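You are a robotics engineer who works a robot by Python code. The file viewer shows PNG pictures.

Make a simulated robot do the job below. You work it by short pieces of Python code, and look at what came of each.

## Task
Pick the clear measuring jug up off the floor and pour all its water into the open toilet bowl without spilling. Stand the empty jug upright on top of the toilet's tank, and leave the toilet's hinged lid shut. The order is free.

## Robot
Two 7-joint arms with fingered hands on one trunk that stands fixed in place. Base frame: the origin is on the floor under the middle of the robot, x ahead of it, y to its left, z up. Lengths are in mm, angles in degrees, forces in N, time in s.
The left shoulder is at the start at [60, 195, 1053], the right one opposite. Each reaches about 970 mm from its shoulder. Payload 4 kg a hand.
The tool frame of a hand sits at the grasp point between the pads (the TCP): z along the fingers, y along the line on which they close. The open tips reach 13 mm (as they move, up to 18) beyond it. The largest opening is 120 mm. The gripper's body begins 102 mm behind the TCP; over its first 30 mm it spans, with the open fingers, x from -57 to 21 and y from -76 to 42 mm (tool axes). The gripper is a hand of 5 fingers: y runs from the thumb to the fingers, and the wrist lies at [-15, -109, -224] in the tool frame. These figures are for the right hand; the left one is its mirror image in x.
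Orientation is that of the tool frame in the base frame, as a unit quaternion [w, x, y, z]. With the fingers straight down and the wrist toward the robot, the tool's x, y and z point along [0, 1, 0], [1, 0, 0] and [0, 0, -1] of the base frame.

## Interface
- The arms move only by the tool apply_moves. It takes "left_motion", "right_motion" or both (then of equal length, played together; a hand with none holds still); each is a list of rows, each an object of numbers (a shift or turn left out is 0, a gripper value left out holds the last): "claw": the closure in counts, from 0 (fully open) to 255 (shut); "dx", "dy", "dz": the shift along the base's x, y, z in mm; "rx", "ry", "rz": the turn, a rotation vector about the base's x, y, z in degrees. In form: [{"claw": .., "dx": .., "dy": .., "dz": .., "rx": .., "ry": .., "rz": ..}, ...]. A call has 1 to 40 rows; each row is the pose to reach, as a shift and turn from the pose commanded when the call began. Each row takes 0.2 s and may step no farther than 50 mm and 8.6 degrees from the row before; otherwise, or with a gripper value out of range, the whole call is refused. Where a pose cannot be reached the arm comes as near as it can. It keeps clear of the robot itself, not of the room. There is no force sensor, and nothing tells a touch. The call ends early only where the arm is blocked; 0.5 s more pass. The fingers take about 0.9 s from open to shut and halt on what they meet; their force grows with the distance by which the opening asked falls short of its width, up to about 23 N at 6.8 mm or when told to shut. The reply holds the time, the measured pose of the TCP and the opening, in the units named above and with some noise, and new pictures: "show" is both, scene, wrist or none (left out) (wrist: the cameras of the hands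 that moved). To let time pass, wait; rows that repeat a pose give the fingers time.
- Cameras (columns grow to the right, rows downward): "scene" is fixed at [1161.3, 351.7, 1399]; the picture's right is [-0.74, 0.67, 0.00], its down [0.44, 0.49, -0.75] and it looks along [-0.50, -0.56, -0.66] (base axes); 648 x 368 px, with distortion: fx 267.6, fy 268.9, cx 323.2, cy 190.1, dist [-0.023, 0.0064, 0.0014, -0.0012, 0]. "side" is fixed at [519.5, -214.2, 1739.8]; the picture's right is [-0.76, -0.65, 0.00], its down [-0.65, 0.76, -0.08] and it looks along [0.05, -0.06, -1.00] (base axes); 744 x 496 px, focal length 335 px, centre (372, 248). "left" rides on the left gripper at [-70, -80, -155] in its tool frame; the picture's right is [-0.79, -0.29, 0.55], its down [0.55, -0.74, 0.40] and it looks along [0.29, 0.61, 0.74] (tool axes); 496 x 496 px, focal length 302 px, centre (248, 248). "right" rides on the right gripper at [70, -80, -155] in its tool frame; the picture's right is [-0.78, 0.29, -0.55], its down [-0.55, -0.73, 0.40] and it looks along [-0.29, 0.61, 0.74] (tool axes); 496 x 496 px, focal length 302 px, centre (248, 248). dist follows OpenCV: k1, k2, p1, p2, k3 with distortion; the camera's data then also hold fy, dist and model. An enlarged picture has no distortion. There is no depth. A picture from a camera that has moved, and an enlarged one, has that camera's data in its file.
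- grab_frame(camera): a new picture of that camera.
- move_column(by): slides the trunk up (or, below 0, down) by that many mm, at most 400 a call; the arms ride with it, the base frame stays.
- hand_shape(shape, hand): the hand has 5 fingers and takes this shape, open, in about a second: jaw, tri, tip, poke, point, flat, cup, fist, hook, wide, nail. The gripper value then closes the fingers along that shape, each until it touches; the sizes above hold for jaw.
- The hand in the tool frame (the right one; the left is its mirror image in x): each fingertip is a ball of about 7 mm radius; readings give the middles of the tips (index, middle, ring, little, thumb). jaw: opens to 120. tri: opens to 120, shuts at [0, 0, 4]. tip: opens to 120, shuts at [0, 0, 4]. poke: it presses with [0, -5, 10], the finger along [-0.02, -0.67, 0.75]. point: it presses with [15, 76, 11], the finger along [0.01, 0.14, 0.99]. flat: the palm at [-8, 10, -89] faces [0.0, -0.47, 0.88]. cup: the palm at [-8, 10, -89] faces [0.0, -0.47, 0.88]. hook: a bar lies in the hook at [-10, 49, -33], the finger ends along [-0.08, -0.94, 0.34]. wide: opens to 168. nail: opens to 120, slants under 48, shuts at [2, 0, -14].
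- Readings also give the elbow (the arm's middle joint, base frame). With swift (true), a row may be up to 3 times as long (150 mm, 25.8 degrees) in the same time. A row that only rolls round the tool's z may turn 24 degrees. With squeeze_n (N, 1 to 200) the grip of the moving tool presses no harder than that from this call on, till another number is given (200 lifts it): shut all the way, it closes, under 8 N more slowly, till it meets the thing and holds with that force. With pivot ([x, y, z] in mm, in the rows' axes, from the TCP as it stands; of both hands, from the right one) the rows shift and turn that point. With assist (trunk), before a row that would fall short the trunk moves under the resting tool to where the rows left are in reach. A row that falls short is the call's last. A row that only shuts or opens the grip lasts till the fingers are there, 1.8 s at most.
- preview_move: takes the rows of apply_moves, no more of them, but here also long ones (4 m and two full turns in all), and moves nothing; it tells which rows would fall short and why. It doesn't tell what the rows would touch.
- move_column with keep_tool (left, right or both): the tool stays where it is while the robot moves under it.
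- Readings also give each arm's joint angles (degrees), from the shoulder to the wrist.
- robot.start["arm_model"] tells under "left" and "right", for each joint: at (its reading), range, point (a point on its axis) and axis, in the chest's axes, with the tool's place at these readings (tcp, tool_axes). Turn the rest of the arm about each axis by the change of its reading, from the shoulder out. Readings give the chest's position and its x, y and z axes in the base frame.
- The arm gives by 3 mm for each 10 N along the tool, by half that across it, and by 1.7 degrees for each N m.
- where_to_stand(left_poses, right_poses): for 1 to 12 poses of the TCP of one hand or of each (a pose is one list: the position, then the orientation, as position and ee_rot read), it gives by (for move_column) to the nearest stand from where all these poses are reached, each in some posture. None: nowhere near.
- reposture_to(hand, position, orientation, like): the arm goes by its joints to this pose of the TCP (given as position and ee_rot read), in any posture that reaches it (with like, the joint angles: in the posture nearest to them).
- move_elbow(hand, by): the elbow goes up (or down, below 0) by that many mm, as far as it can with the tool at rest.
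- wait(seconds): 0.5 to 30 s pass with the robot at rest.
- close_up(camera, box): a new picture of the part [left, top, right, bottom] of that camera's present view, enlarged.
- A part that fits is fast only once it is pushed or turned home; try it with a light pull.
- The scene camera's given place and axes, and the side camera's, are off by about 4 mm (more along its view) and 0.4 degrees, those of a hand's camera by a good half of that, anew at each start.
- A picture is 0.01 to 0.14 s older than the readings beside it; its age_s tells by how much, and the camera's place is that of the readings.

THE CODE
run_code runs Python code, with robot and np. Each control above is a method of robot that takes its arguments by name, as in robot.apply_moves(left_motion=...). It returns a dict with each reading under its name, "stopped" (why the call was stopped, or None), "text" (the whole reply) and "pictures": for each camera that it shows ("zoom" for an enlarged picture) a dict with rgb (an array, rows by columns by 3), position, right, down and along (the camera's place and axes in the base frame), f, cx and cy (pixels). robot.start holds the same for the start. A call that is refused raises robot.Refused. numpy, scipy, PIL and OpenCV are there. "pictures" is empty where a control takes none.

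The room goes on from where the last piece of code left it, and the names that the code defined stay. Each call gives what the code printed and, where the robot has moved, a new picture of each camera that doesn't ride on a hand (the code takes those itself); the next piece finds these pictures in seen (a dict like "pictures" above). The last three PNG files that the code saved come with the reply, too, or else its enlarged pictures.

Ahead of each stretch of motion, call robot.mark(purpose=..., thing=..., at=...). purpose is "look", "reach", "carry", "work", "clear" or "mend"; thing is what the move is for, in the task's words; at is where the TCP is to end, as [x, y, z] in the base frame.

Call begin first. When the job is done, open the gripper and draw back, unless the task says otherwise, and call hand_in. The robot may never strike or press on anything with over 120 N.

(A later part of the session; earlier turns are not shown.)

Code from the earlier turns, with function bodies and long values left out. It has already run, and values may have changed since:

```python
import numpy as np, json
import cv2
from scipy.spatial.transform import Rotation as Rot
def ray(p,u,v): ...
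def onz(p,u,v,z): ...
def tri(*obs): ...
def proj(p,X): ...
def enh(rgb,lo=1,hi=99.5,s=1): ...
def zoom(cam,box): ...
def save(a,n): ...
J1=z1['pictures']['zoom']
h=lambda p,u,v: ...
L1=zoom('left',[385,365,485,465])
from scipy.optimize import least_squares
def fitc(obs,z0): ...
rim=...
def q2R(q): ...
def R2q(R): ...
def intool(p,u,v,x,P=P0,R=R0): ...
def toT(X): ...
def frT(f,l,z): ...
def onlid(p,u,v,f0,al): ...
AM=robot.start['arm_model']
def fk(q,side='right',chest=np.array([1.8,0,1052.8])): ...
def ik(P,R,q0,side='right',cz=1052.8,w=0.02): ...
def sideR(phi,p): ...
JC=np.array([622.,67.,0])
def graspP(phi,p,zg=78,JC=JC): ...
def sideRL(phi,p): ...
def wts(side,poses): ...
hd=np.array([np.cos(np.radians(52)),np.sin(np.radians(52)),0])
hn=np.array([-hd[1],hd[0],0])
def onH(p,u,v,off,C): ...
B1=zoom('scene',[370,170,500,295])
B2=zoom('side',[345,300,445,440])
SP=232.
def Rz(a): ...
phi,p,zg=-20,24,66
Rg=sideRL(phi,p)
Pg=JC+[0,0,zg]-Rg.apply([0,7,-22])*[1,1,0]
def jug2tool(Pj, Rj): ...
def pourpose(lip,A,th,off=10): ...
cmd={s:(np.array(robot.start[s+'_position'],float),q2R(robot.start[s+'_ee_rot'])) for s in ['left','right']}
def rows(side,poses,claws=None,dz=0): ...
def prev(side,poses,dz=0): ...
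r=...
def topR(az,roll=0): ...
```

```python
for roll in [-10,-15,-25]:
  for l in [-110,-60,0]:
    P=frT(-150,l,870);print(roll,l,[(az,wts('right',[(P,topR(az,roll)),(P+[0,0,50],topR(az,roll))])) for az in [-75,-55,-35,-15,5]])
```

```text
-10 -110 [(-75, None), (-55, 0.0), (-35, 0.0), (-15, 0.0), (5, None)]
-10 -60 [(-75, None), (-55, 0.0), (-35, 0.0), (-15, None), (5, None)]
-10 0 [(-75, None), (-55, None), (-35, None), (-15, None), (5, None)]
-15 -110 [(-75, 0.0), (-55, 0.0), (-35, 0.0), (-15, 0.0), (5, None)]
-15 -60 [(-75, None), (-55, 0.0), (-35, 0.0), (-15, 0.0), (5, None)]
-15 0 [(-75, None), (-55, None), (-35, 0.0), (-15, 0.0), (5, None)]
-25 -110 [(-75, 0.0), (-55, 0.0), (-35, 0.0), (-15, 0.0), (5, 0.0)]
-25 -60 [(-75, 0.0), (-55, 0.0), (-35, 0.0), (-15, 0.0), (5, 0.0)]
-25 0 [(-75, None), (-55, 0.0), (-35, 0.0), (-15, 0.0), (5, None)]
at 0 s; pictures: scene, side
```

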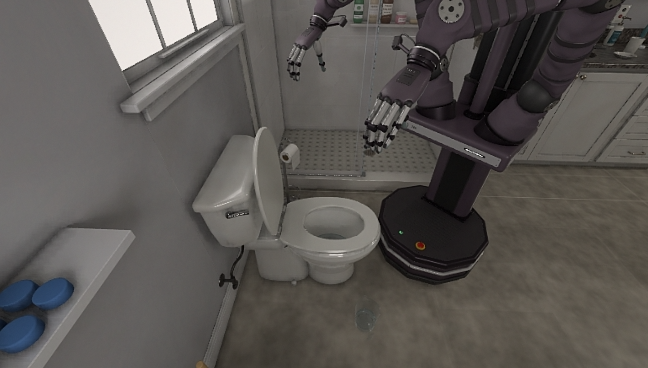

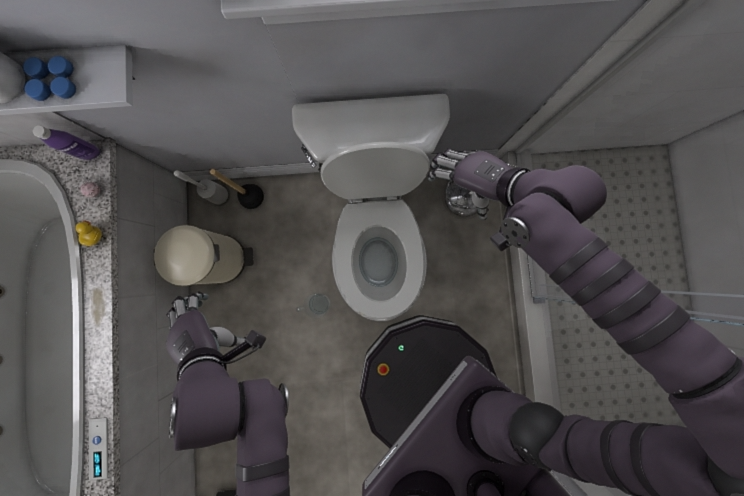

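```python
last={}
def st(r,keys=('left','right')):
    last.update(r)
    print('t',r.get('time_s'),'stopped',r.get('stopped'),'chest',r.get('chest position'))
    for s in keys:
        print(s,r[s+'_position'],r[s+'_ee_rot'],'w',r[s+'_grip_width'],'q',r[s+'_joint angles'],'el',r[s+'_elbow'])
def sync(r,sides=('left','right')):
    for s in sides: cmd[s]=(np.array(r[s+'_position'],float),q2R(r[s+'_ee_rot']))
robot.mark(purpose='reach',thing='clear measuring jug',at=[float(v) for v in Pg])
r=robot.hand_shape(shape='wide',hand='left');print(r['left_fingertips'],r['left_grip_width'])
r=robot.move_column(by=-400);st(r)
r=robot.move_column(by=-60);st(r);sync(r)
GL2=robot.grab_frame(camera='left')['pictures']['left'];save(enh(GL2['rgb'],s=2),'a.png')
print(proj(GL2,[622,67,70]))
```

```text
[[-6.1, 90.5, -11.2], [10.3, 91.2, -12.0], [28.7, 90.6, -15.8], [45.1, 86.9, -32.3], [-0.1, -90.3, -14.3]] 167.2
t 6.4 stopped None chest [1.9, -0.1, 651.9]
left [673.5, 39.2, 679.8] [-0.001, 0.707, 0.707, -0.001] w 167.4 q [-17.6, 28.1, 12.9, 93.3, -57.2, 46.3, 57.5] el [246.7, 232.7, 952.0]
right [490.8, -458.4, 656.5] [-0.001, 0.708, 0.707, 0.0] w 119.8 q [9.2, -4.7, -9.9, 109.0, -7.3, 34.6, -21.6] el [68.9, -322.8, 985.5]
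t 7.9 stopped None chest [0.9, -1.3, 594.9]
left [675.6, 40.2, 617.8] [-0.001, 0.707, 0.707, -0.001] w 167.4 q [-17.5, 28.3, 12.8, 93.6, -57.6, 45.9, 57.9] el [246.9, 230.8, 895.9]
right [490.2, -459.2, 595.1] [-0.001, 0.708, 0.707, 0.0] w 119.8 q [10.9, -4.6, -8.5, 109.2, -6.9, 34.2, -22.0] el [69.2, -323.1, 926.1]
[[410. 416.]]
at 8 s; pictures: scene, side, a.png
```

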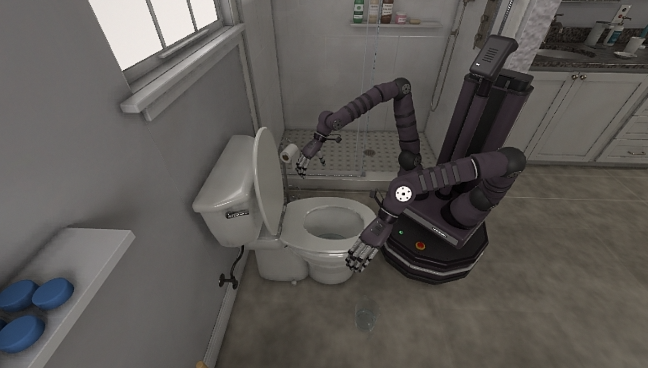

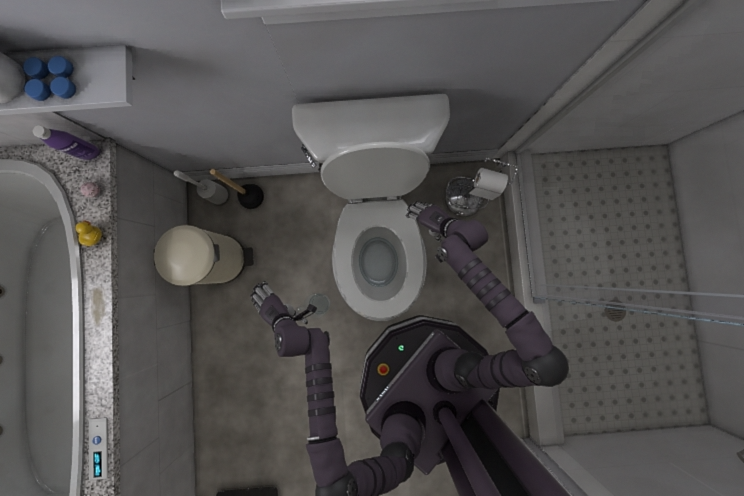

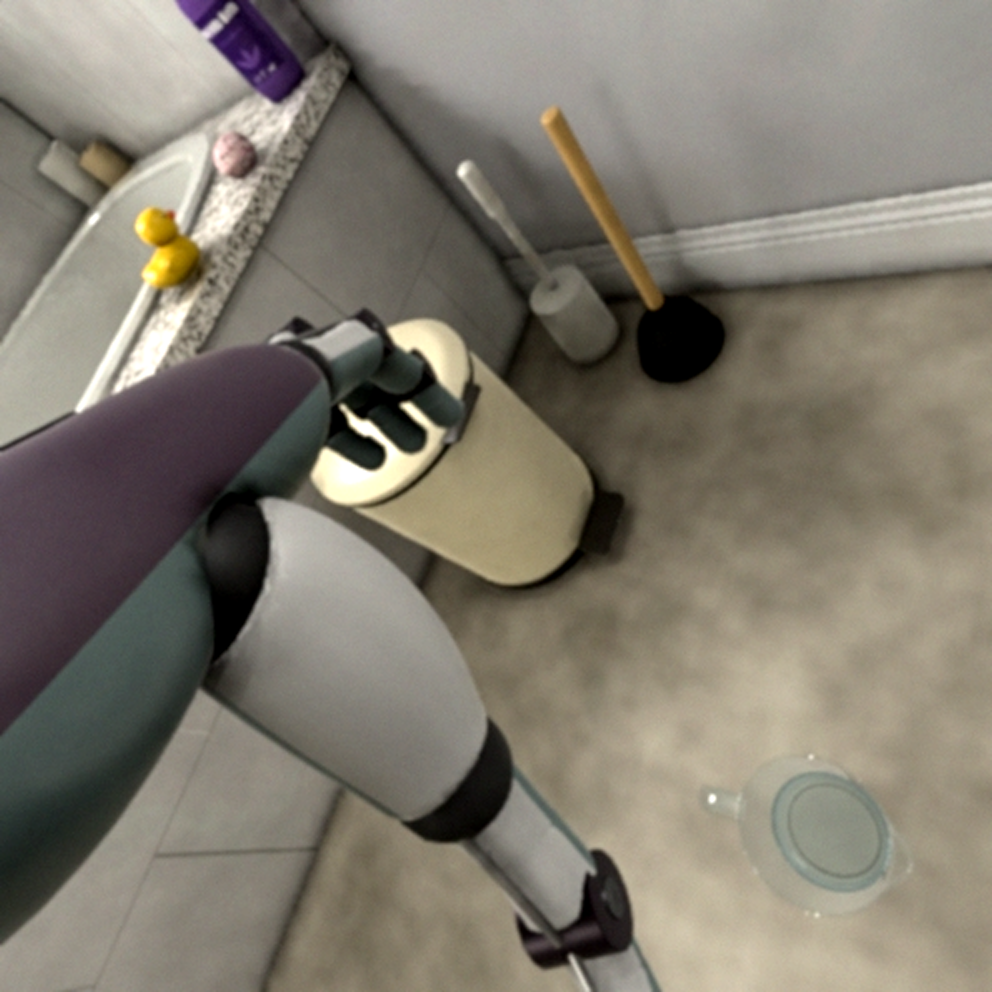

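```python
L2=zoom('left',[340,355,470,485]);save(enh(L2['rgb'],s=2),'a.png')
H3=zoom('scene',[330,200,410,280]);save(enh(H3['rgb'],s=2),'b.png')
H4=zoom('side',[240,275,330,365]);save(enh(H4['rgb'],s=2),'c.png')
```

```text
at 8 s; pictures: a.png, b.png, c.png
```

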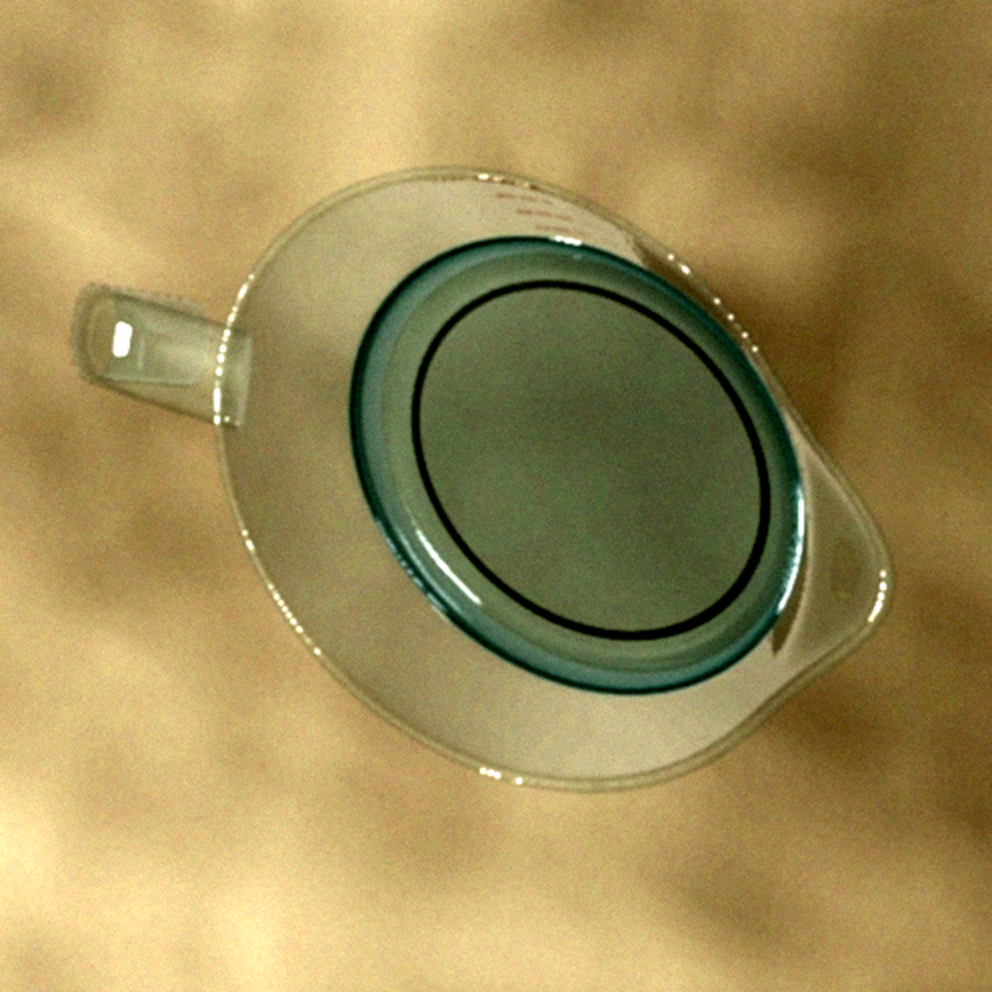

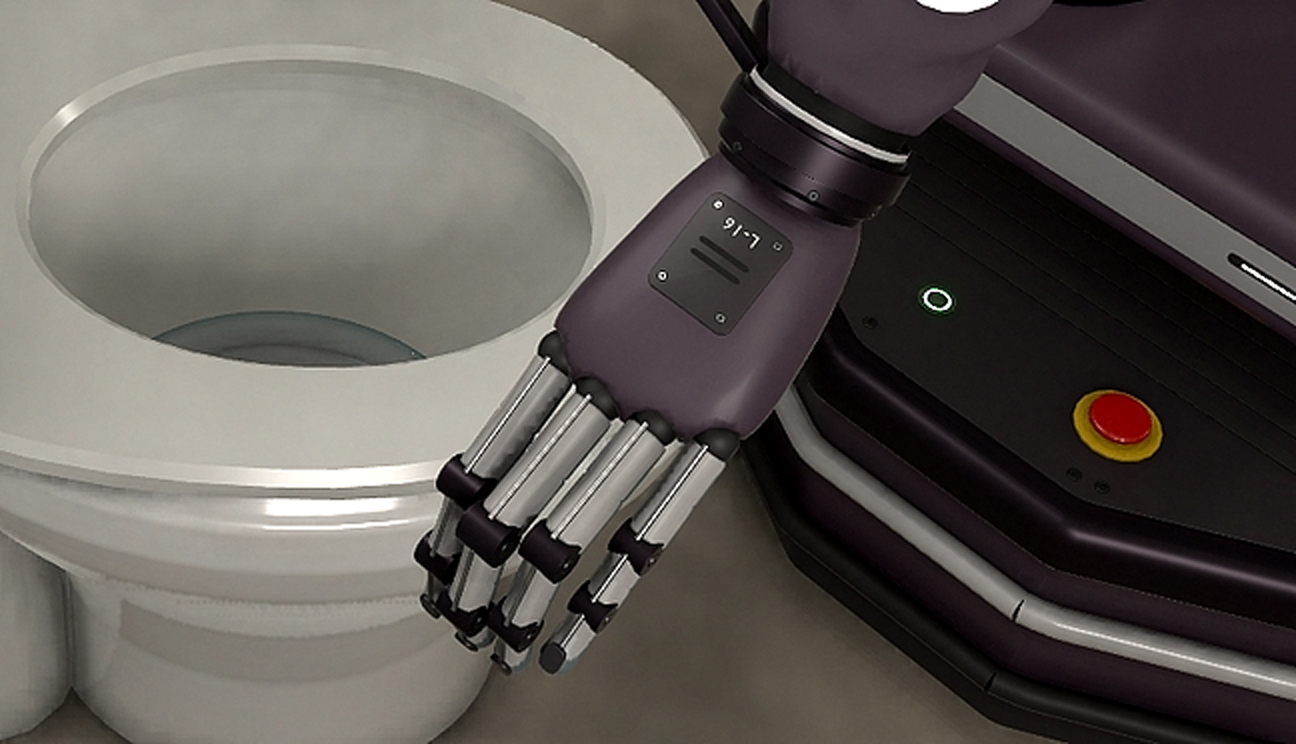

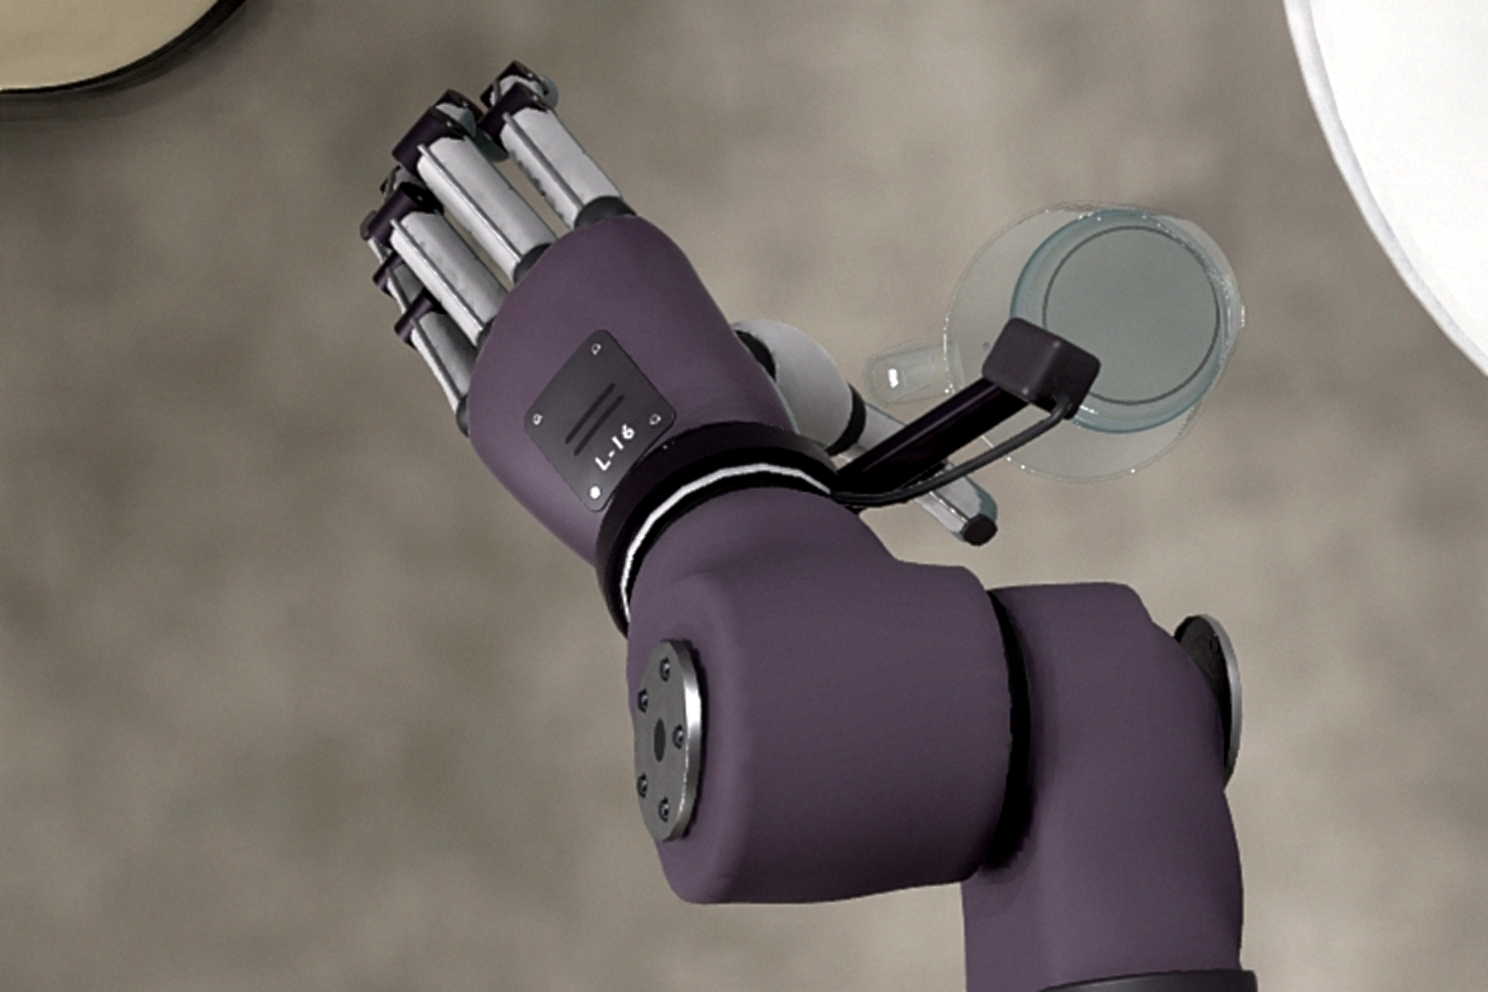

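```python
rimL2=[(214,410),(232,310),(300,218),(380,177),(450,166),(540,184),(620,222),(685,268),(243,540),(280,612),(320,662),(400,733),(490,777),(590,793),(680,777)]
for z in [140,145,150]:
    P=np.array([onz(L2,u/2,v/2,z) for u,v in rimL2])
    s=least_squares(lambda q:np.hypot(P[:,0]-q[0],P[:,1]-q[1])-q[2],[622,71,55]);print(z,s.x,np.std(s.fun))
print('ring',[onz(L2,591/2,459/2,z) for z in (5,15)],'water',onz(L2,577/2,465/2,44))
print('spout',onz(L2,893/2,590/2,147),'handle',[onz(L2,u/2,v/2,128) for u,v in [(80,285),(78,372),(250,333),(243,430)]])
print(fitc([(L1,rim[2][1]),(L2,rimL2)],145))
print(fitc([(J1,rim[0][1]),(L2,rimL2)],145))
PL,RL=cmd['left']
for n,a,b in [('i pip',(463,480),(505,110)),('m pip',(487,538),(422,140)),('r pip',(549,553),(393,215)),('l pip',(636,546),(418,318)),('i mcp',(553,349),(603,215)),('l mcp',(717,445),(470,410)),('m dip',(462,607),(448,108))]:
    X,e=tri(h(H3,*a),h(H4,*b));print(n,RL.inv().apply(X-PL),e)
for n,u,v in [('ttip',978,520),('tmcp',850,420),('tcmc',760,350)]: print(n,intool(H4,u/2,v/2,-3,PL,RL))
```

```text
140 [622.3  64.   59.9] 0.2715684059694011
145 [622.1  63.3  59.4] 0.26941958174112424
150 [621.9  62.5  59. ] 0.2672707575128523
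ring [array([620.9,  62.5,   5. ]), array([620.6,  61.2,  15. ])] water [619.6  61.4  44. ]
spout [578.2   7.  147. ] handle [array([689.5, 134.7, 128. ]), array([672.6, 144.9, 128. ]), array([665.2, 102.1, 128. ]), array([647.8, 114.4, 128. ])]
(array([621.7,  62.1, 153.4,  58.6]), np.float64(0.43367893156027854))
(array([621.8,  65.1, 140.2,  59.7]), np.float64(1.3234821635807297))
i pip [ -7.6  79.5 -71. ] [0.9, 0.9]
m pip [ 14.   91.2 -72. ] [0.5, 0.5]
r pip [ 33.6  82.5 -76.2] [0.7, 0.7]
l pip [ 50.7  58.2 -74.8] [0.8, 0.8]
i mcp [-10.9  33.4 -99.9] [1.2, 1.2]
l mcp [  52.5   24.8 -101.6] [0.2, 0.2]
m dip [ 11.9  99.3 -37.1] [0.5, 0.5]
ttip [ -3.  -97.5 -48.5]
tmcp [ -3.  -51.9 -59.9]
tcmc [ -3.  -20.4 -68. ]
at 8 s; pictures: none, as the robot has not moved
```

```python
JC=np.array([622.,64.,0])
def chain(pts,rad,n=5):
    o=[]
    for i in range(len(pts)-1):
        for t in np.linspace(0,1,n): o.append(np.r_[np.array(pts[i])*(1-t)+np.array(pts[i+1])*t,rad[i]])
    return o
# right-hand convention (x), mirrored for left
WIDE=np.array(chain([(11,33,-100),(8,79,-71),(7,90,-37),(6,91,-11)],[10,9,8])+chain([(-12,42,-102),(-13,91,-72),(-12,99,-37),(-10,91,-12)],[10,9,8])+chain([(-33,36,-102),(-33,83,-76),(-31,93,-42),(-29,91,-16)],[10,9,8])+chain([(-52,25,-102),(-51,58,-75),(-48,74,-55),(-45,87,-32)],[9,8,7])+chain([(8,-24,-112),(6,-36,-92),(4,-52,-69),(2,-73,-38),(0,-90,-14)],[15,17,10,8]))
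JAW=np.array(chain([(11,33,-100),(9,67,-52),(8,72,-20),(7,68,4)],[10,9,8])+chain([(-12,42,-102),(-11,79,-54),(-11,80,-19),(-11,67,5)],[10,9,8])+chain([(-33,36,-102),(-31,72,-60),(-29,77,-25),(-28,68,0)],[10,9,8])+chain([(-52,25,-102),(-49,50,-68),(-46,61,-42),(-43,69,-18)],[9,8,7])+chain([(8,-24,-112),(6,-32,-90),(4,-42,-63),(2,-55,-28),(0,-68,2)],[15,17,10,8]))
BODY=np.array([(x,y,z,15) for x in (9,-15,-43) for y,z in [(22,-104),(3,-112),(-18,-126),(-35,-140)]]+[(70,-80,-155,14),(82,-87,-170,18),(-15,-62,-162,44),(-15,-85,-192,42)])
def handpts(side,P,R,F):
    M=np.vstack([F,BODY]).copy()
    if side=='left': M[:,0]*=-1
    return P+R.apply(M[:,:3]),M[:,3]
def jugcloud():
    o=[]
    for z in np.linspace(0,145,30):
        for a in np.arange(0,360,4):
            da=abs((a-SP+180)%360-180);r=48+11.5*z/145+max(0,(z-110)/35)*12*max(0,1-da/35)
            o.append((r*np.cos(np.radians(a)),r*np.sin(np.radians(a)),z))
    for w in (-10,0,10):
        for r_ in np.arange(58,101,4):
            for z in (120,134): o.append(r_*hd+w*hn+[0,0,z])
        for z in np.arange(40,134,4):
            for r_ in (87,100): o.append(r_*hd+w*hn+[0,0,z])
    return np.array(o)
JG=jugcloud()
from scipy.spatial import cKDTree
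JT=cKDTree(JG)
def jugclear(side,P,R,F,Pj=JC,Rj=Rot.identity()):
    X,rad=handpts(side,P,R,F);d,i=JT.query(Rj.inv().apply(X-Pj));c=d-rad;k=c.argmin();return c[k],k
def smooth(keys,n,ease=True):
    from scipy.interpolate import CubicSpline,PchipInterpolator
    Ps=np.array([k[0] for k in keys],float);R0_=keys[0][1]
    d=[0]
    for a,b in zip(keys[:-1],keys[1:]): d.append(d[-1]+max(np.linalg.norm(np.array(b[0])-a[0]),5.8*np.degrees((b[1]*a[1].inv()).magnitude()),1e-3))
    d=np.array(d)/d[-1]
    from scipy.spatial.transform import RotationSpline
    cs=PchipInterpolator(d,Ps);rs=RotationSpline(d,Rot.concatenate([k[1] for k in keys]))
    t=np.linspace(0,1,n+1)[1:]
    if ease: t=0.5*t+0.5*(3*t**2-2*t**3)
    return [(cs(x),rs(x)) for x in t]
def steps(side,ps):
    a=[cmd[side]]+ps
    return max(np.linalg.norm(y[0]-x[0]) for x,y in zip(a,a[1:])),max(np.degrees((y[1]*x[1].inv()).magnitude()) for x,y in zip(a,a[1:]))
def gpose(phi,p,back,z,side=0):
    R=sideRL(phi,p);zh=np.array([np.cos(np.radians(phi)),np.sin(np.radians(phi)),0]);yh=np.array([-zh[1],zh[0],0])
    return JC+(20-back)*zh+(-6+side)*yh+[0,0,z],R
for phi in [-25,-20,-15]:
  for p in [18,24,30]:
    P,R=gpose(phi,p,0,68);X,rad=handpts('left',P,R,WIDE)
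    print(phi,p,'wide',jugclear('left',P,R,WIDE),'jaw',jugclear('left',P,R,JAW),'floor',(X[:,2]-rad).min().round())
K=[gpose(-25,42,62,200),gpose(-22,32,40,115),gpose(-20,25,18,76),gpose(-20,24,0,68)]
for P,R in smooth(K,12,False):
    w=P+R.apply([15,-109,-224]);print(P,np.round(jugclear('left',P,R,WIDE),1),w,np.hypot(*w[:2]).round())
print(prev('left',smooth([cmd['left']]+K,30))['text'])
```

```text
-25 18 wide (np.float64(-5.215758491222165), np.int64(14)) jaw (np.float64(-10.103382707616081), np.int64(69)) floor 28.0
-25 24 wide (np.float64(-4.194905258328616), np.int64(14)) jaw (np.float64(-12.13780692258507), np.int64(69)) floor 33.0
-25 30 wide (np.float64(-5.4539814878037305), np.int64(80)) jaw (np.float64(-14.12568220011668), np.int64(69)) floor 38.0
-20 18 wide (np.float64(-1.860610957087868), np.int64(14)) jaw (np.float64(-10.311177435556651), np.int64(69)) floor 28.0
-20 24 wide (np.float64(-2.583256988674825), np.int64(14)) jaw (np.float64(-11.99569182193034), np.int64(69)) floor 33.0
-20 30 wide (np.float64(-5.531685185670593), np.int64(67)) jaw (np.float64(-14.360316322092489), np.int64(69)) floor 38.0
-15 18 wide (np.float64(0.6877500129747922), np.int64(69)) jaw (np.float64(-10.367664603033482), np.int64(69)) floor 28.0
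-15 24 wide (np.float64(-1.7706296474028296), np.int64(68)) jaw (np.float64(-11.807197798192371), np.int64(69)) floor 33.0
-15 30 wide (np.float64(-5.813732353445525), np.int64(67)) jaw (np.float64(-14.23151528114403), np.int64(69)) floor 38.0
[582.7  75.3 187. ] [51.8 29. ] [373.9  50.9 321.5] 377.0
[584.7  74.  174.3] [42.3 29. ] [373.4  49.5 304.8] 377.0
[587.3  72.6 161.8] [34.7 29. ] [373.6  47.9 288.4] 377.0
[590.4  71.1 149.6] [28.8 14. ] [374.3  46.1 272. ] 377.0
[593.8  69.4 137.5] [24. 14.] [375.2  44.  255.2] 378.0
[597.6  67.6 125.7] [20.4 74. ] [376.2  41.6 237.8] 378.0
[601.5  65.8 114. ] [18.8 73. ] [376.9  38.8 219.4] 379.0
[606.1  63.8 101.8] [15.9 69. ] [378.1  35.5 199.2] 380.0
[611.7  61.6  89.6] [13.8 69. ] [380.6  31.9 179.2] 382.0
[618.4  59.   79.5] [10.7 69. ] [385.1  28.3 162.6] 386.0
[627.   55.8  72.6] [ 5.7 69. ] [392.4  25.  152. ] 393.0
[638.7  51.5  68. ] [-2.6 14. ] [403.4  21.2 145.4] 404.0
every row is in reach
left fingertips at the last pose, as now bent (base frame): [[661.0, 141.0, 80.0], [654.0, 143.0, 64.0], [644.0, 148.0, 51.0], [620.0, 156.0, 42.0], [594.0, -29.0, 75.0]]
at 8 s; pictures: scene, side
```

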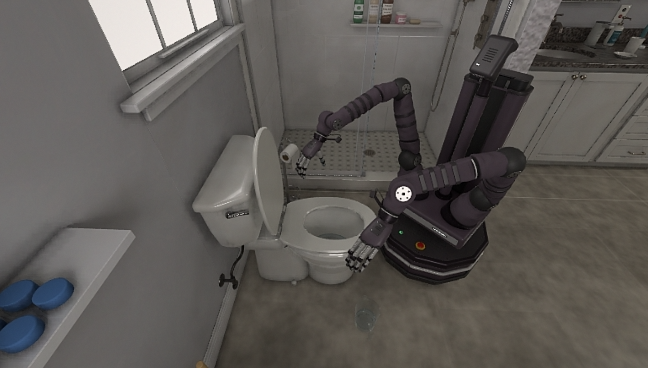

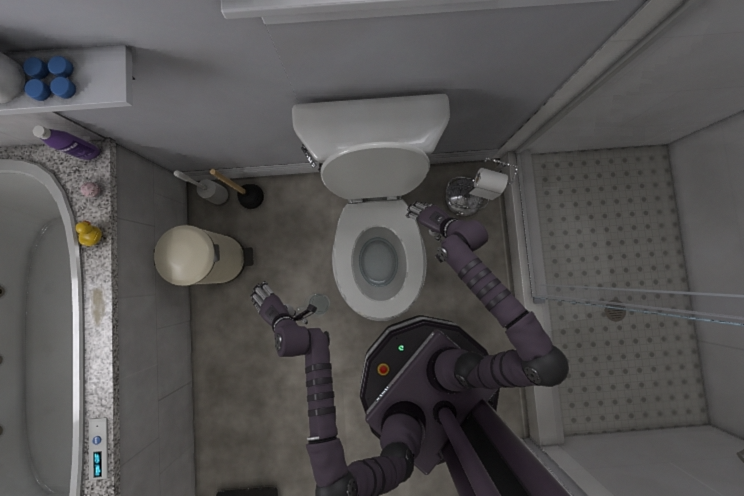

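```python
for F in (WIDE,JAW):
    F[60:70,3]=[12,13,14,14.5,14.5,14.5,14,13,12,10];F[70:75,3]=9
names=['i','m','r','l','t'];idx=[range(0,15),range(15,30),range(30,45),range(45,60),range(60,80)]
def closing(side,P,R,Pj=JC,Rj=Rot.identity()):
    out=[]
    for n,ix in zip(names,idx):
        for s in np.arange(0,2.0,0.03):
            F=WIDE+(JAW-WIDE)*s;X,rad=handpts(side,P,R,F);X=Rj.inv().apply(X[list(ix)]-Pj);d,i=JT.query(X);c=d-rad[list(ix)]
            if c.min()<0: break
        k=c.argmin();pt=JG[i[k]];out.append(f"{n}:s{s:.2f} k{k} az{np.degrees(np.arctan2(pt[1],pt[0])):.0f} r{np.hypot(*pt[:2]):.0f} z{pt[2]:.0f}")
    return ' | '.join(out)
for phi,p,back,side in [(-15,18,0,0),(-15,18,5,0),(-15,18,5,-4),(-15,14,3,-3),(-12,18,0,-3),(-18,18,6,-4),(-15,22,5,-4)]:
    P,R=gpose(phi,p,back,66,side);X,rad=handpts('left',P,R,WIDE)
    print((phi,p,back,side),np.round(jugclear('left',P,R,WIDE),1),closing('left',P,R))
    K=[gpose(phi-8,42,60,200),gpose(phi-3,30,40,115),gpose(phi,p+2,back+16,76,side),(P,R)]
    print('   ',prev('left',smooth([cmd['left']]+K,30))['text'].split('left fingertips')[0][:400])
```

```text
(-15, 18, 0, 0) [ 5.5 14. ] i:s0.96 k3 az112 r56 z95 | m:s1.32 k14 az48 r52 z55 | r:s1.23 k14 az60 r51 z40 | l:s1.32 k13 az88 r50 z30 | t:s0.66 k8 az-148 r56 z95
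    every row is in reach

(-15, 18, 5, 0) [ 9.5 68. ] i:s1.11 k7 az88 r55 z85 | m:s1.17 k14 az56 r52 z55 | r:s1.17 k14 az68 r51 z40 | l:s1.38 k13 az92 r50 z30 | t:s0.84 k12 az-132 r55 z85
    every row is in reach

(-15, 18, 5, -4) [10.5 80. ] i:s0.90 k8 az84 r55 z85 | m:s0.96 k14 az60 r52 z55 | r:s0.99 k14 az68 r51 z40 | l:s1.20 k14 az88 r50 z30 | t:s1.11 k13 az-120 r54 z80
    every row is in reach

(-15, 14, 3, -3) [ 9.2 14. ] i:s0.96 k8 az84 r54 z80 | m:s1.05 k14 az56 r52 z55 | r:s1.05 k14 az64 r51 z40 | l:s1.17 k12 az96 r50 z30 | t:s1.02 k12 az-128 r54 z80
    every row is in reach

(-12, 18, 0, -3) [ 5.9 80. ] i:s0.81 k3 az116 r56 z95 | m:s1.11 k14 az56 r52 z55 | r:s1.08 k14 az64 r51 z40 | l:s1.17 k13 az92 r50 z30 | t:s0.90 k12 az-124 r55 z85
    every row is in reach

(-18, 18, 6, -4) [ 7.6 14. ] i:s0.93 k8 az84 r55 z85 | m:s0.96 k14 az56 r52 z55 | r:s0.96 k14 az68 r51 z40 | l:s1.20 k13 az92 r50 z30 | t:s1.11 k13 az-124 r54 z80
    every row is in reach

(-15, 22, 5, -4) [ 6.9 80. ] i:s0.84 k3 az116 r56 z100 | m:s0.96 k14 az60 r52 z55 | r:s0.96 k14 az72 r51 z40 | l:s1.20 k13 az96 r51 z35 | t:s1.05 k12 az-128 r55 z85
    every row is in reach
at 8 s; pictures: scene, side
```

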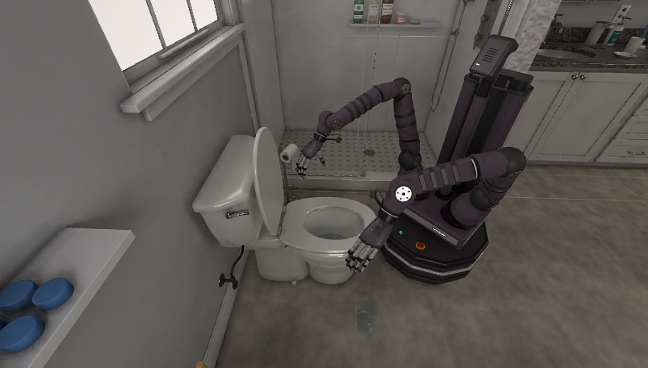

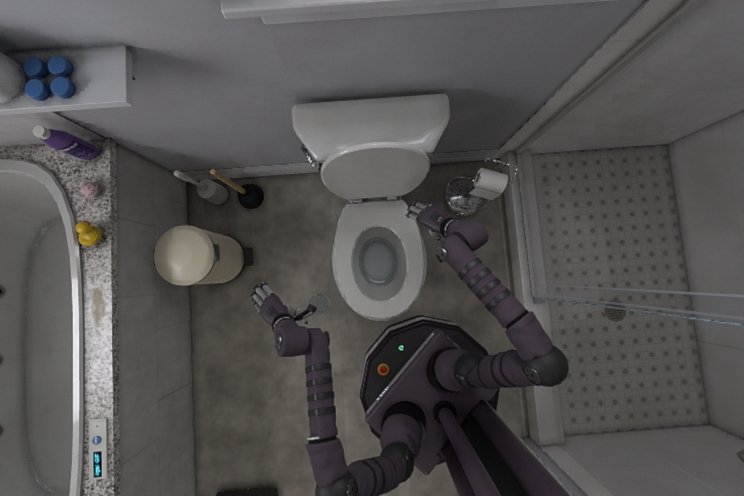

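```python
def armpts(side,q,cz):
    m=AM[side];chest=np.array([1.8,0,cz]);T=np.eye(4);Ts=[]
    for i in range(7):
        a=np.array(m['axis'][i]);a=a/np.linalg.norm(a);p=np.array(m['point'][i])
        Ri=Rot.from_rotvec(a*np.radians(q[i]-m['at'][i])).as_matrix();Ti=np.eye(4);Ti[:3,:3]=Ri;Ti[:3,3]=p-Ri@p
        T=T@Ti;Ts.append(T)
    tr=lambda i,p:Ts[i][:3,:3]@np.array(p)+Ts[i][:3,3]+chest
    w=np.array(m['point'][5]);a6=np.array(m['axis'][5]);p5=np.array(m['point'][4]);a5=np.array(m['axis'][4])
    e=p5+a5*((w-p5)@a5);n=(e-w)/np.linalg.norm(e-w)
    S=[np.r_[tr(4,w+n*t),46] for t in (-8,25,50,75)]
    el=np.array(m['point'][3])
    S+=[np.r_[tr(4,e*(1-t)+p5*t),42] for t in np.linspace(.1,1,8)]+[np.r_[tr(3,(p5+el)/2),55],np.r_[tr(3,el),65]]
    return np.array(S)
def toiletcloud():
    o=[]
    for z in list(np.arange(0,411,15))+[412]:
        s=np.interp(z,[0,170,330,412],[0,0,1,1]);a=125+s*112;b=115+s*72
        for t in np.radians(np.arange(0,360,3)): o.append(frT(248+a*np.cos(t),b*np.sin(t),z))
    for k in np.linspace(0,1,8):
        for t in np.radians(np.arange(0,360,3)): o.append(frT(260-12*k+(153+k*84)*np.cos(t),(110+k*77)*np.sin(t),412))
    return cKDTree(np.array(o))
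TC=toiletcloud()
def roomclear(side,P,R,q,cz,F=JAW):
    S=armpts(side,q,cz);X,rad=handpts(side,P,R,F);X=np.vstack([S[:,:3],X]);rad=np.r_[S[:,3],rad]
    c=TC.query(X)[0]-rad;fl=X[:,2]-rad
    b=np.hypot(np.maximum(np.hypot(X[:,0],X[:,1])-312,0),np.maximum(X[:,2]-270,0))-rad
    return dict(toilet=(round(c.min()),int(c.argmin())),floor=(round(fl.min()),int(fl.argmin())),base=(round(b.min()),int(b.argmin())))
def iksw(side,P,R,q0,cz,q1):
    rg=np.array(AM[side]['range']);q0=np.clip(np.array(q0,float),rg[:,0]+1,rg[:,1]-1)
    def f(q):
        p,r,_=fk(q,side,np.array([1.8,0,cz]));return np.r_[p-P,(r*R.inv()).as_rotvec()*300,0.5*(q[0]-q1),0.002*(q-q0)]
    s=least_squares(f,q0,bounds=(rg[:,0],rg[:,1]));return s.x,np.linalg.norm(s.fun[:6])
for p in [15,20]:
  P,R=gpose(-15,p,3,66,-3)
  for q1 in [-15,0,15,30,45]:
    q,e=iksw('left',P,R,[20,110,30,80,-15,-88,20],595,q1);print(p,q.round(),round(e),fk(q,'left',np.array([1.8,0,595]))[2][3].round(),roomclear('left',P,R,q,595))
phi=-15;K=[gpose(phi-8,42,60,200),gpose(phi-3,30,40,115),gpose(phi,19,19,76,-3),gpose(-15,17,3,66,-3)]
q=np.array(last['left_joint angles'])
for P,R in smooth([cmd['left']]+K,16):
    q,e=ik(P,R,q,'left',595);print(P.round(),q.round(),round(e),roomclear('left',P,R,q,595,WIDE),round(jugclear('left',P,R,WIDE)[0]))
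```

```text
15 [-15. 113.  -4.  63.  42. -81.  63.] 0 [359.  63. 459.] {'toilet': (39, 9), 'floor': (22, 73), 'base': (34, 0)}
15 [  0. 112.  12.  67.  21. -89.  52.] 0 [374. 132. 444.] {'toilet': (69, 3), 'floor': (22, 73), 'base': (34, 0)}
15 [ 15. 113.  26.  71.   1. -93.  39.] 0 [364. 197. 413.] {'toilet': (70, 3), 'floor': (22, 73), 'base': (34, 0)}
15 [ 29. 118.  38.  75. -17. -93.  26.] 0 [332. 245. 373.] {'toilet': (75, 3), 'floor': (22, 73), 'base': (34, 0)}
15 [ 30. 118.  38.  76. -18. -92.  25.] 2 [329. 250. 372.] {'toilet': (76, 3), 'floor': (22, 73), 'base': (34, 0)}
20 [-15. 110.  -3.  67.  44. -78.  59.] 0 [369.  67. 478.] {'toilet': (34, 9), 'floor': (25, 73), 'base': (38, 0)}
20 [  0. 109.  12.  70.  24. -87.  48.] 0 [382. 137. 460.] {'toilet': (57, 3), 'floor': (25, 73), 'base': (38, 0)}
20 [ 15. 111.  27.  74.   5. -91.  35.] 0 [371. 204. 426.] {'toilet': (59, 3), 'floor': (25, 73), 'base': (38, 0)}
20 [ 30. 116.  39.  78. -14. -91.  20.] 0 [335. 256. 380.] {'toilet': (65, 3), 'floor': (25, 73), 'base': (39, 0)}
20 [ 34. 118.  42.  79. -19. -91.  16.] 1 [322. 267. 367.] {'toilet': (67, 3), 'floor': (25, 73), 'base': (38, 0)}
[663.  45. 598.] [-18.  26.  10. 101. -62.  41.  68.] 0 {'toilet': (222, 93), 'floor': (602, 93), 'base': (422, 93)} 457
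[649.  51. 573.] [-19.  24.   6. 109. -71.  36.  82.] 0 {'toilet': (196, 93), 'floor': (575, 93), 'base': (392, 93)} 430
[635.  56. 542.] [-19.  22.   2. 118. -84.  32. 103.] 0 {'toilet': (167, 93), 'floor': (542, 93), 'base': (358, 93)} 398
[621.  61. 508.] [ -17.   23.    2.  124. -102.   32.  126.] 0 {'toilet': (135, 93), 'floor': (506, 93), 'base': (323, 93)} 362
[609.  66. 469.] [ -12.   25.    3.  130. -117.   36.  148.] 0 {'toilet': (104, 93), 'floor': (466, 93), 'base': (289, 93)} 323
[600.  69. 427.] [  -8.   29.    4.  133. -128.   42.  167.] 0 {'toilet': (80, 93), 'floor': (424, 93), 'base': (259, 93)} 283
[592.  72. 383.] [  17.   42.   29.  135. -135.   63.  172.] 0 {'toilet': (71, 93), 'floor': (381, 93), 'base': (224, 3)} 240
[587.  73. 338.] [  32.   63.   41.  134. -146.   83.  172.] 0 {'toilet': (66, 93), 'floor': (332, 58), 'base': (161, 3)} 192
[585.  74. 292.] [  40.   80.   43.  130. -160.   94.  172.] 0 {'toilet': (67, 93), 'floor': (282, 58), 'base': (98, 3)} 144
[583.  74. 246.] [  42.   89.   44.  124. -164.   98.  172.] 26 {'toilet': (66, 107), 'floor': (231, 58), 'base': (67, 3)} 99
[583.  74. 202.] [  42.   95.   44.  118. -164.   97.  172.] 64 {'toilet': (55, 0), 'floor': (183, 73), 'base': (52, 3)} 61
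[589.  71. 157.] [  41.   99.   44.  110. -164.   95.  172.] 102 {'toilet': (43, 0), 'floor': (133, 73), 'base': (48, 3)} 33
[600.  65. 119.] [  39.  103.   44.  102. -164.   91.  172.] 138 {'toilet': (31, 0), 'floor': (89, 73), 'base': (57, 109)} 19
[608.  60.  95.] [  36.  106.   45.   95. -164.   89.  172.] 172 {'toilet': (23, 0), 'floor': (60, 73), 'base': (58, 109)} 22
[618.  56.  79.] [  34.  108.   46.   89. -164.   87.  172.] 197 {'toilet': (21, 0), 'floor': (40, 73), 'base': (63, 109)} 20
[636.  51.  66.] [  31.  110.   46.   81. -164.   83.  172.] 206 {'toilet': (25, 0), 'floor': (25, 73), 'base': (79, 109)} 9
at 8 s; pictures: none, as the robot has not moved
```

```python
phi=-15;K=[gpose(phi-10,42,60,215),gpose(phi-3,30,40,115),gpose(phi,19,19,76,-3),gpose(-15,16,3,66,-3)]
q0=np.array(last['left_joint angles'])
qk,e=iksw('left',*K[0],[15,90,30,100,0,-70,20],595,15);print(qk,e)
for t in np.linspace(0,1,11):
    q=q0+(qk-q0)*t;P,R,_=fk(q,'left',np.array([1.8,0,595]));print(P.round(),roomclear('left',P,R,q,595,WIDE),round(jugclear('left',P,R,WIDE)[0]))
q=qk
for P,R in smooth(K,8):
    q,e=ik(P,R,q,'left',595);print(P.round(),q.round(),round(e),roomclear('left',P,R,q,595,WIDE),round(jugclear('left',P,R,WIDE)[0]))
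```

```text
[ 15.   75.3  29.9 113.9  31.  -85.9  18. ] 3.904378586797786e-05
[674.  41. 620.] {'toilet': (245, 93), 'floor': (623, 28), 'base': (448, 93)} 482
[669. -15. 556.] {'toilet': (172, 93), 'floor': (552, 58), 'base': (398, 93)} 417
[661. -63. 507.] {'toilet': (112, 93), 'floor': (495, 58), 'base': (359, 93)} 368
[656. -99. 471.] {'toilet': (67, 93), 'floor': (454, 58), 'base': (333, 93)} 334
[ 658. -119.  443.] {'toilet': (35, 93), 'floor': (421, 73), 'base': (316, 93)} 304
[ 666. -122.  415.] {'toilet': (5, 93), 'floor': (386, 73), 'base': (307, 1)} 268
[ 673. -106.  383.] {'toilet': (-6, 88), 'floor': (348, 73), 'base': (251, 0)} 222
[675. -74. 344.] {'toilet': (-2, 92), 'floor': (305, 73), 'base': (196, 0)} 171
[663. -29. 300.] {'toilet': (11, 93), 'floor': (261, 73), 'base': (144, 0)} 117
[633.  23. 255.] {'toilet': (33, 3), 'floor': (222, 73), 'base': (97, 0)} 77
[583.  75. 215.] {'toilet': (35, 3), 'floor': (196, 73), 'base': (56, 0)} 70
[585.  74. 196.] [ 15.  79.  29. 111.  28. -87.  20.] 0 {'toilet': (30, 3), 'floor': (176, 73), 'base': (37, 0)} 56
[588.  72. 172.] [ 15.  84.  27. 108.  25. -89.  23.] 0 {'toilet': (24, 3), 'floor': (149, 73), 'base': (19, 0)} 40
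[593.  69. 146.] [ 15.  89.  26. 102.  21. -91.  27.] 0 {'toilet': (21, 3), 'floor': (120, 73), 'base': (15, 0)} 26
[599.  66. 121.] [ 14.  95.  25.  96.  18. -92.  30.] 0 {'toilet': (32, 3), 'floor': (93, 73), 'base': (15, 0)} 19
[606.  62. 102.] [ 14. 100.  24.  90.  14. -94.  33.] 0 {'toilet': (44, 3), 'floor': (69, 73), 'base': (15, 0)} 21
[613.  58.  86.] [ 14. 105.  24.  83.  11. -95.  37.] 0 {'toilet': (55, 3), 'floor': (50, 73), 'base': (17, 0)} 21
[622.  54.  74.] [ 13. 109.  24.  77.   8. -94.  39.] 0 {'toilet': (63, 3), 'floor': (35, 73), 'base': (23, 0)} 19
[636.  51.  66.] [ 12. 112.  24.  71.   5. -93.  40.] 0 {'toilet': (67, 3), 'floor': (25, 73), 'base': (35, 0)} 9
at 8 s; pictures: none, as the robot has not moved
```

```python
Kf=gpose(-15,16,3,66,-3)
K=[(np.array([610,200,400.]),sideRL(-42,42)),gpose(-42,32,75,190,10),gpose(-33,24,48,105,0),gpose(-22,18,22,73,-3),Kf]
qk,e=iksw('left',*K[0],[15,60,30,110,0,-60,20],595,12);print(qk,e)
for t in np.linspace(0,1,9):
    q=q0+(qk-q0)*t;P,R,_=fk(q,'left',np.array([1.8,0,595]));print(P.round(),roomclear('left',P,R,q,595,WIDE))
for q1 in (0,15):
  q=qk;print()
  for P,R in smooth(K,14,False):
    q,e=iksw('left',P,R,q,595,q1);print(P.round(),q.round(),round(e),roomclear('left',P,R,q,595,WIDE),np.round(jugclear('left',P,R,WIDE)))
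```

```text
[ 12.   29.5  13.  129.   24.2 -42.   21.5] 6.513861262968736e-05
[674.  41. 620.] {'toilet': (245, 93), 'floor': (623, 28), 'base': (448, 93)}
[660.  25. 573.] {'toilet': (202, 93), 'floor': (569, 43), 'base': (406, 93)}
[648.  13. 538.] {'toilet': (168, 93), 'floor': (526, 58), 'base': (373, 93)}
[642.  10. 512.] {'toilet': (143, 93), 'floor': (496, 58), 'base': (348, 93)}
[641.  19. 493.] {'toilet': (127, 93), 'floor': (473, 58), 'base': (331, 93)}
[643.  43. 474.] {'toilet': (123, 93), 'floor': (452, 58), 'base': (318, 93)}
[643.  83. 453.] {'toilet': (132, 93), 'floor': (429, 73), 'base': (307, 93)}
[634. 136. 428.] {'toilet': (158, 93), 'floor': (404, 73), 'base': (294, 93)}
[610. 200. 400.] {'toilet': (200, 93), 'floor': (381, 73), 'base': (262, 0)}

[602. 185. 372.] [  0.  35.   1. 131.  18. -48.  34.] 0 {'toilet': (184, 93), 'floor': (352, 73), 'base': (229, 0)} [233.  79.]
[596. 171. 345.] [  0.  41.   1. 131.  15. -54.  38.] 0 {'toilet': (170, 93), 'floor': (323, 73), 'base': (197, 0)} [206.  79.]
[591. 158. 316.] [  0.  47.   0. 131.  13. -60.  41.] 0 {'toilet': (157, 93), 'floor': (294, 73), 'base': (166, 0)} [178.  79.]
[588. 145. 288.] [  0.  53.   0. 129.  11. -64.  43.] 0 {'toilet': (148, 93), 'floor': (265, 73), 'base': (136, 0)} [151.  79.]
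[586. 132. 260.] [  0.  59.  -0. 127.   9. -69.  45.] 0 {'toilet': (145, 93), 'floor': (235, 73), 'base': (107, 0)} [124.  79.]
[584. 120. 231.] [  0.  65.  -0. 123.   8. -73.  47.] 0 {'toilet': (136, 3), 'floor': (205, 73), 'base': (78, 0)} [98. 79.]
[584. 109. 202.] [  0.  72.  -0. 119.   8. -77.  49.] 0 {'toilet': (125, 3), 'floor': (175, 73), 'base': (50, 1)} [74. 79.]
[584.  97. 172.] [  0.  79.   0. 114.   9. -80.  51.] 0 {'toilet': (114, 3), 'floor': (143, 73), 'base': (27, 2)} [51. 29.]
[588.  87. 140.] [  0.  86.   0. 107.  10. -83.  53.] 0 {'toilet': (113, 3), 'floor': (108, 73), 'base': (19, 3)} [33. 14.]
[593.  77. 112.] [  0.  93.   1.  99.  12. -86.  55.] 0 {'toilet': (115, 6), 'floor': (78, 73), 'base': (16, 1)} [26. 14.]
[600.  68.  93.] [  0.  99.   3.  92.  14. -87.  55.] 0 {'toilet': (105, 7), 'floor': (57, 73), 'base': (12, 0)} [24. 14.]
[610.  60.  79.] [  0. 104.   6.  83.  17. -88.  55.] 0 {'toilet': (95, 7), 'floor': (40, 73), 'base': (12, 0)} [20. 14.]
[621.  55.  71.] [  0. 108.   8.  76.  20. -89.  54.] 0 {'toilet': (84, 8), 'floor': (30, 73), 'base': (20, 0)} [16. 14.]
[636.  51.  66.] [ -0. 111.  12.  68.  22. -89.  51.] 0 {'toilet': (67, 3), 'floor': (25, 73), 'base': (35, 0)} [ 9. 14.]

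[602. 185. 372.] [ 15.  35.  16. 130.  21. -49.  23.] 0 {'toilet': (184, 93), 'floor': (352, 73), 'base': (228, 0)} [233.  79.]
[596. 171. 345.] [ 15.  40.  16. 131.  17. -55.  26.] 0 {'toilet': (170, 93), 'floor': (323, 73), 'base': (196, 0)} [206.  79.]
[591. 158. 316.] [ 15.  46.  15. 130.  14. -60.  28.] 0 {'toilet': (157, 93), 'floor': (294, 73), 'base': (164, 0)} [178.  79.]
[588. 145. 288.] [ 15.  52.  15. 129.  10. -64.  30.] 0 {'toilet': (148, 93), 'floor': (265, 73), 'base': (134, 0)} [151.  79.]
[586. 132. 260.] [ 15.  58.  14. 127.   8. -68.  31.] 0 {'toilet': (145, 93), 'floor': (235, 73), 'base': (105, 0)} [124.  79.]
[584. 120. 231.] [ 15.  64.  13. 124.   5. -72.  33.] 0 {'toilet': (142, 3), 'floor': (205, 73), 'base': (76, 0)} [98. 79.]
[584. 109. 202.] [ 15.  71.  13. 120.   3. -76.  34.] 0 {'toilet': (131, 3), 'floor': (175, 73), 'base': (51, 0)} [74. 79.]
[584.  97. 172.] [ 15.  78.  12. 115.   2. -80.  36.] 0 {'toilet': (118, 3), 'floor': (143, 73), 'base': (32, 1)} [51. 29.]
[588.  87. 140.] [ 15.  85.  12. 109.   1. -84.  38.] 0 {'toilet': (112, 3), 'floor': (108, 73), 'base': (23, 1)} [33. 14.]
[593.  77. 112.] [ 15.  92.  13. 101.   0. -87.  40.] 0 {'toilet': (113, 3), 'floor': (78, 73), 'base': (16, 0)} [26. 14.]
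[600.  68.  93.] [ 15.  98.  15.  94.   1. -89.  41.] 0 {'toilet': (110, 3), 'floor': (57, 73), 'base': (11, 0)} [24. 14.]
[610.  60.  79.] [ 15. 104.  18.  87.   1. -91.  41.] 0 {'toilet': (101, 3), 'floor': (40, 73), 'base': (12, 0)} [20. 14.]
[621.  55.  71.] [ 15. 109.  21.  79.   2. -92.  40.] 0 {'toilet': (86, 3), 'floor': (30, 73), 'base': (19, 0)} [16. 14.]
[636.  51.  66.] [ 15. 113.  26.  72.   2. -93.  38.] 0 {'toilet': (68, 3), 'floor': (25, 73), 'base': (35, 0)} [ 9. 14.]
at 8 s; pictures: none, as the robot has not moved
```

```python
K=[(np.array([610,190,390.]),sideRL(-42,42)),gpose(-42,34,68,190,10),gpose(-32,27,42,108,0),gpose(-21,20,19,74,-3),Kf]
qk,e=iksw('left',*K[0],[15,60,30,110,0,-60,20],595,12)
robot.mark(purpose='reach',thing='clear measuring jug',at=[float(v) for v in Kf[0]])
r=robot.reposture_to(hand='left',position=[float(v) for v in K[0][0]],orientation=R2q(K[0][1]),like=[float(v) for v in qk]);st(r)
cmd['left']=K[0]
print(qk,prev('left',smooth(K,16))['text'])
```

```text
t 11.4 stopped None chest [0.7, -0.2, 591.7]
left [610.6, 190.0, 389.7] [0.379, 0.327, 0.853, -0.145] w 167.7 q [10.1, 30.9, 12.2, 128.9, 24.7, -43.5, 22.1] el [271.0, 322.0, 848.9]
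right [490.2, -458.8, 594.9] [-0.001, 0.708, 0.707, 0.0] w 119.8 q [10.8, -4.7, -8.4, 109.0, -7.0, 34.5, -21.9] el [68.4, -323.0, 923.0]
[ 12.   31.7  14.  128.8  24.7 -44.2  21.2] every row is in reach
left fingertips at the last pose, as now bent (base frame): [[650.0, 141.0, 75.0], [646.0, 143.0, 59.0], [637.0, 146.0, 44.0], [614.0, 152.0, 32.0], [599.0, -33.0, 70.0]]
at 11 s; pictures: scene, side
```

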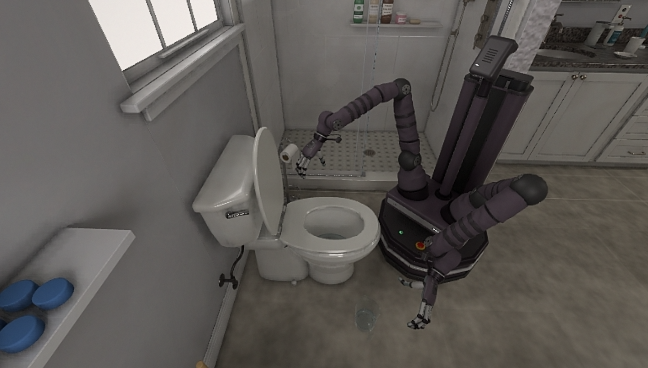

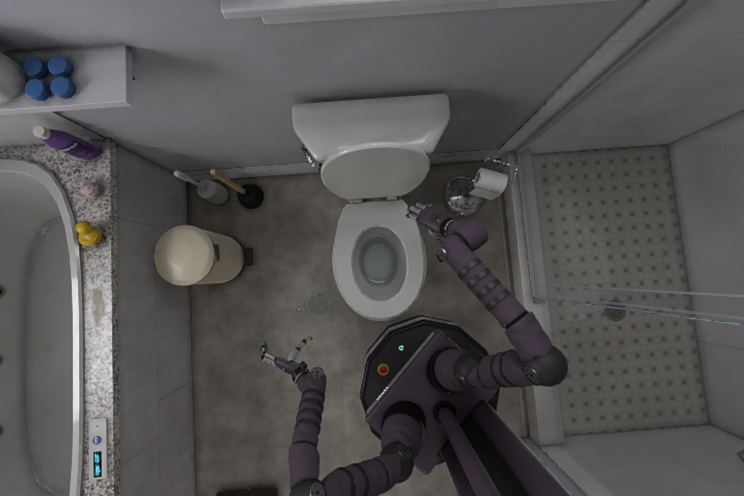

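```python
def go(side,ps,claws=None,**kw):
    a,b=steps(side,ps);assert a<=49.5 and b<=8.5,(a,b)
    r=robot.apply_moves(**{side+'_motion':rows(side,ps,claws)},**kw);st(r,(side,))
    e=np.linalg.norm(np.array(r[side+'_position'])-ps[-1][0]);er=np.degrees((q2R(r[side+'_ee_rot'])*ps[-1][1].inv()).magnitude())
    print('err',round(e,1),round(er,1))
    if r['stopped'] or e>8: print(r['text']);sync(r,(side,))
    else: cmd[side]=ps[-1]
    return r
def overlay(p,pts,s=2,img=None,col=(255,0,0)):
    a=enh(p['rgb'],s=s) if img is None else img
    a=np.ascontiguousarray(a)
    for u,v in proj(p,pts):
        if abs(u)<5000 and abs(v)<5000: cv2.circle(a,(int(round(u*s)),int(round(v*s))),2,col,-1)
    return a
def jugwire(Pj=JC,Rj=Rot.identity()):
    o=[(r*np.cos(a),r*np.sin(a),z) for r,z in [(59.5,145),(48,0)] for a in np.radians(np.arange(0,360,15))]
    o+=[(71*np.cos(np.radians(SP)),71*np.sin(np.radians(SP)),146)]
    o+=[r*hd+w*hn+[0,0,z] for w in (-10,10) for r,z in [(59,134),(100,130),(100,40),(87,40)]]
    return Pj+Rj.apply(np.array(o))
allp=smooth(K,16,False)
ps=smooth(K[:3],11)
r=go('left',ps)
G3=robot.grab_frame(camera='left')['pictures']['left'];save(overlay(G3,jugwire()),'a.png')
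Z=zoom('scene',[330,255,430,345]);save(overlay(Z,jugwire()),'b.png')
print(roomclear('left',*cmd['left'],r['left_joint angles'],r['chest position'][2],WIDE))
```

```text
t 14.2 stopped None chest [0.8, -0.4, 591.7]
left [599.7, 71.4, 107.6] [0.503, 0.235, 0.819, -0.142] w 167.7 q [16.7, 92.7, 17.2, 100.3, 2.8, -86.3, 34.8] el [400.4, 258.8, 514.4]
err 1.0 0.3
{'toilet': (95, 3), 'floor': (75, 73), 'base': (19, 0)}
at 14 s; pictures: scene, side, a.png, b.png
```

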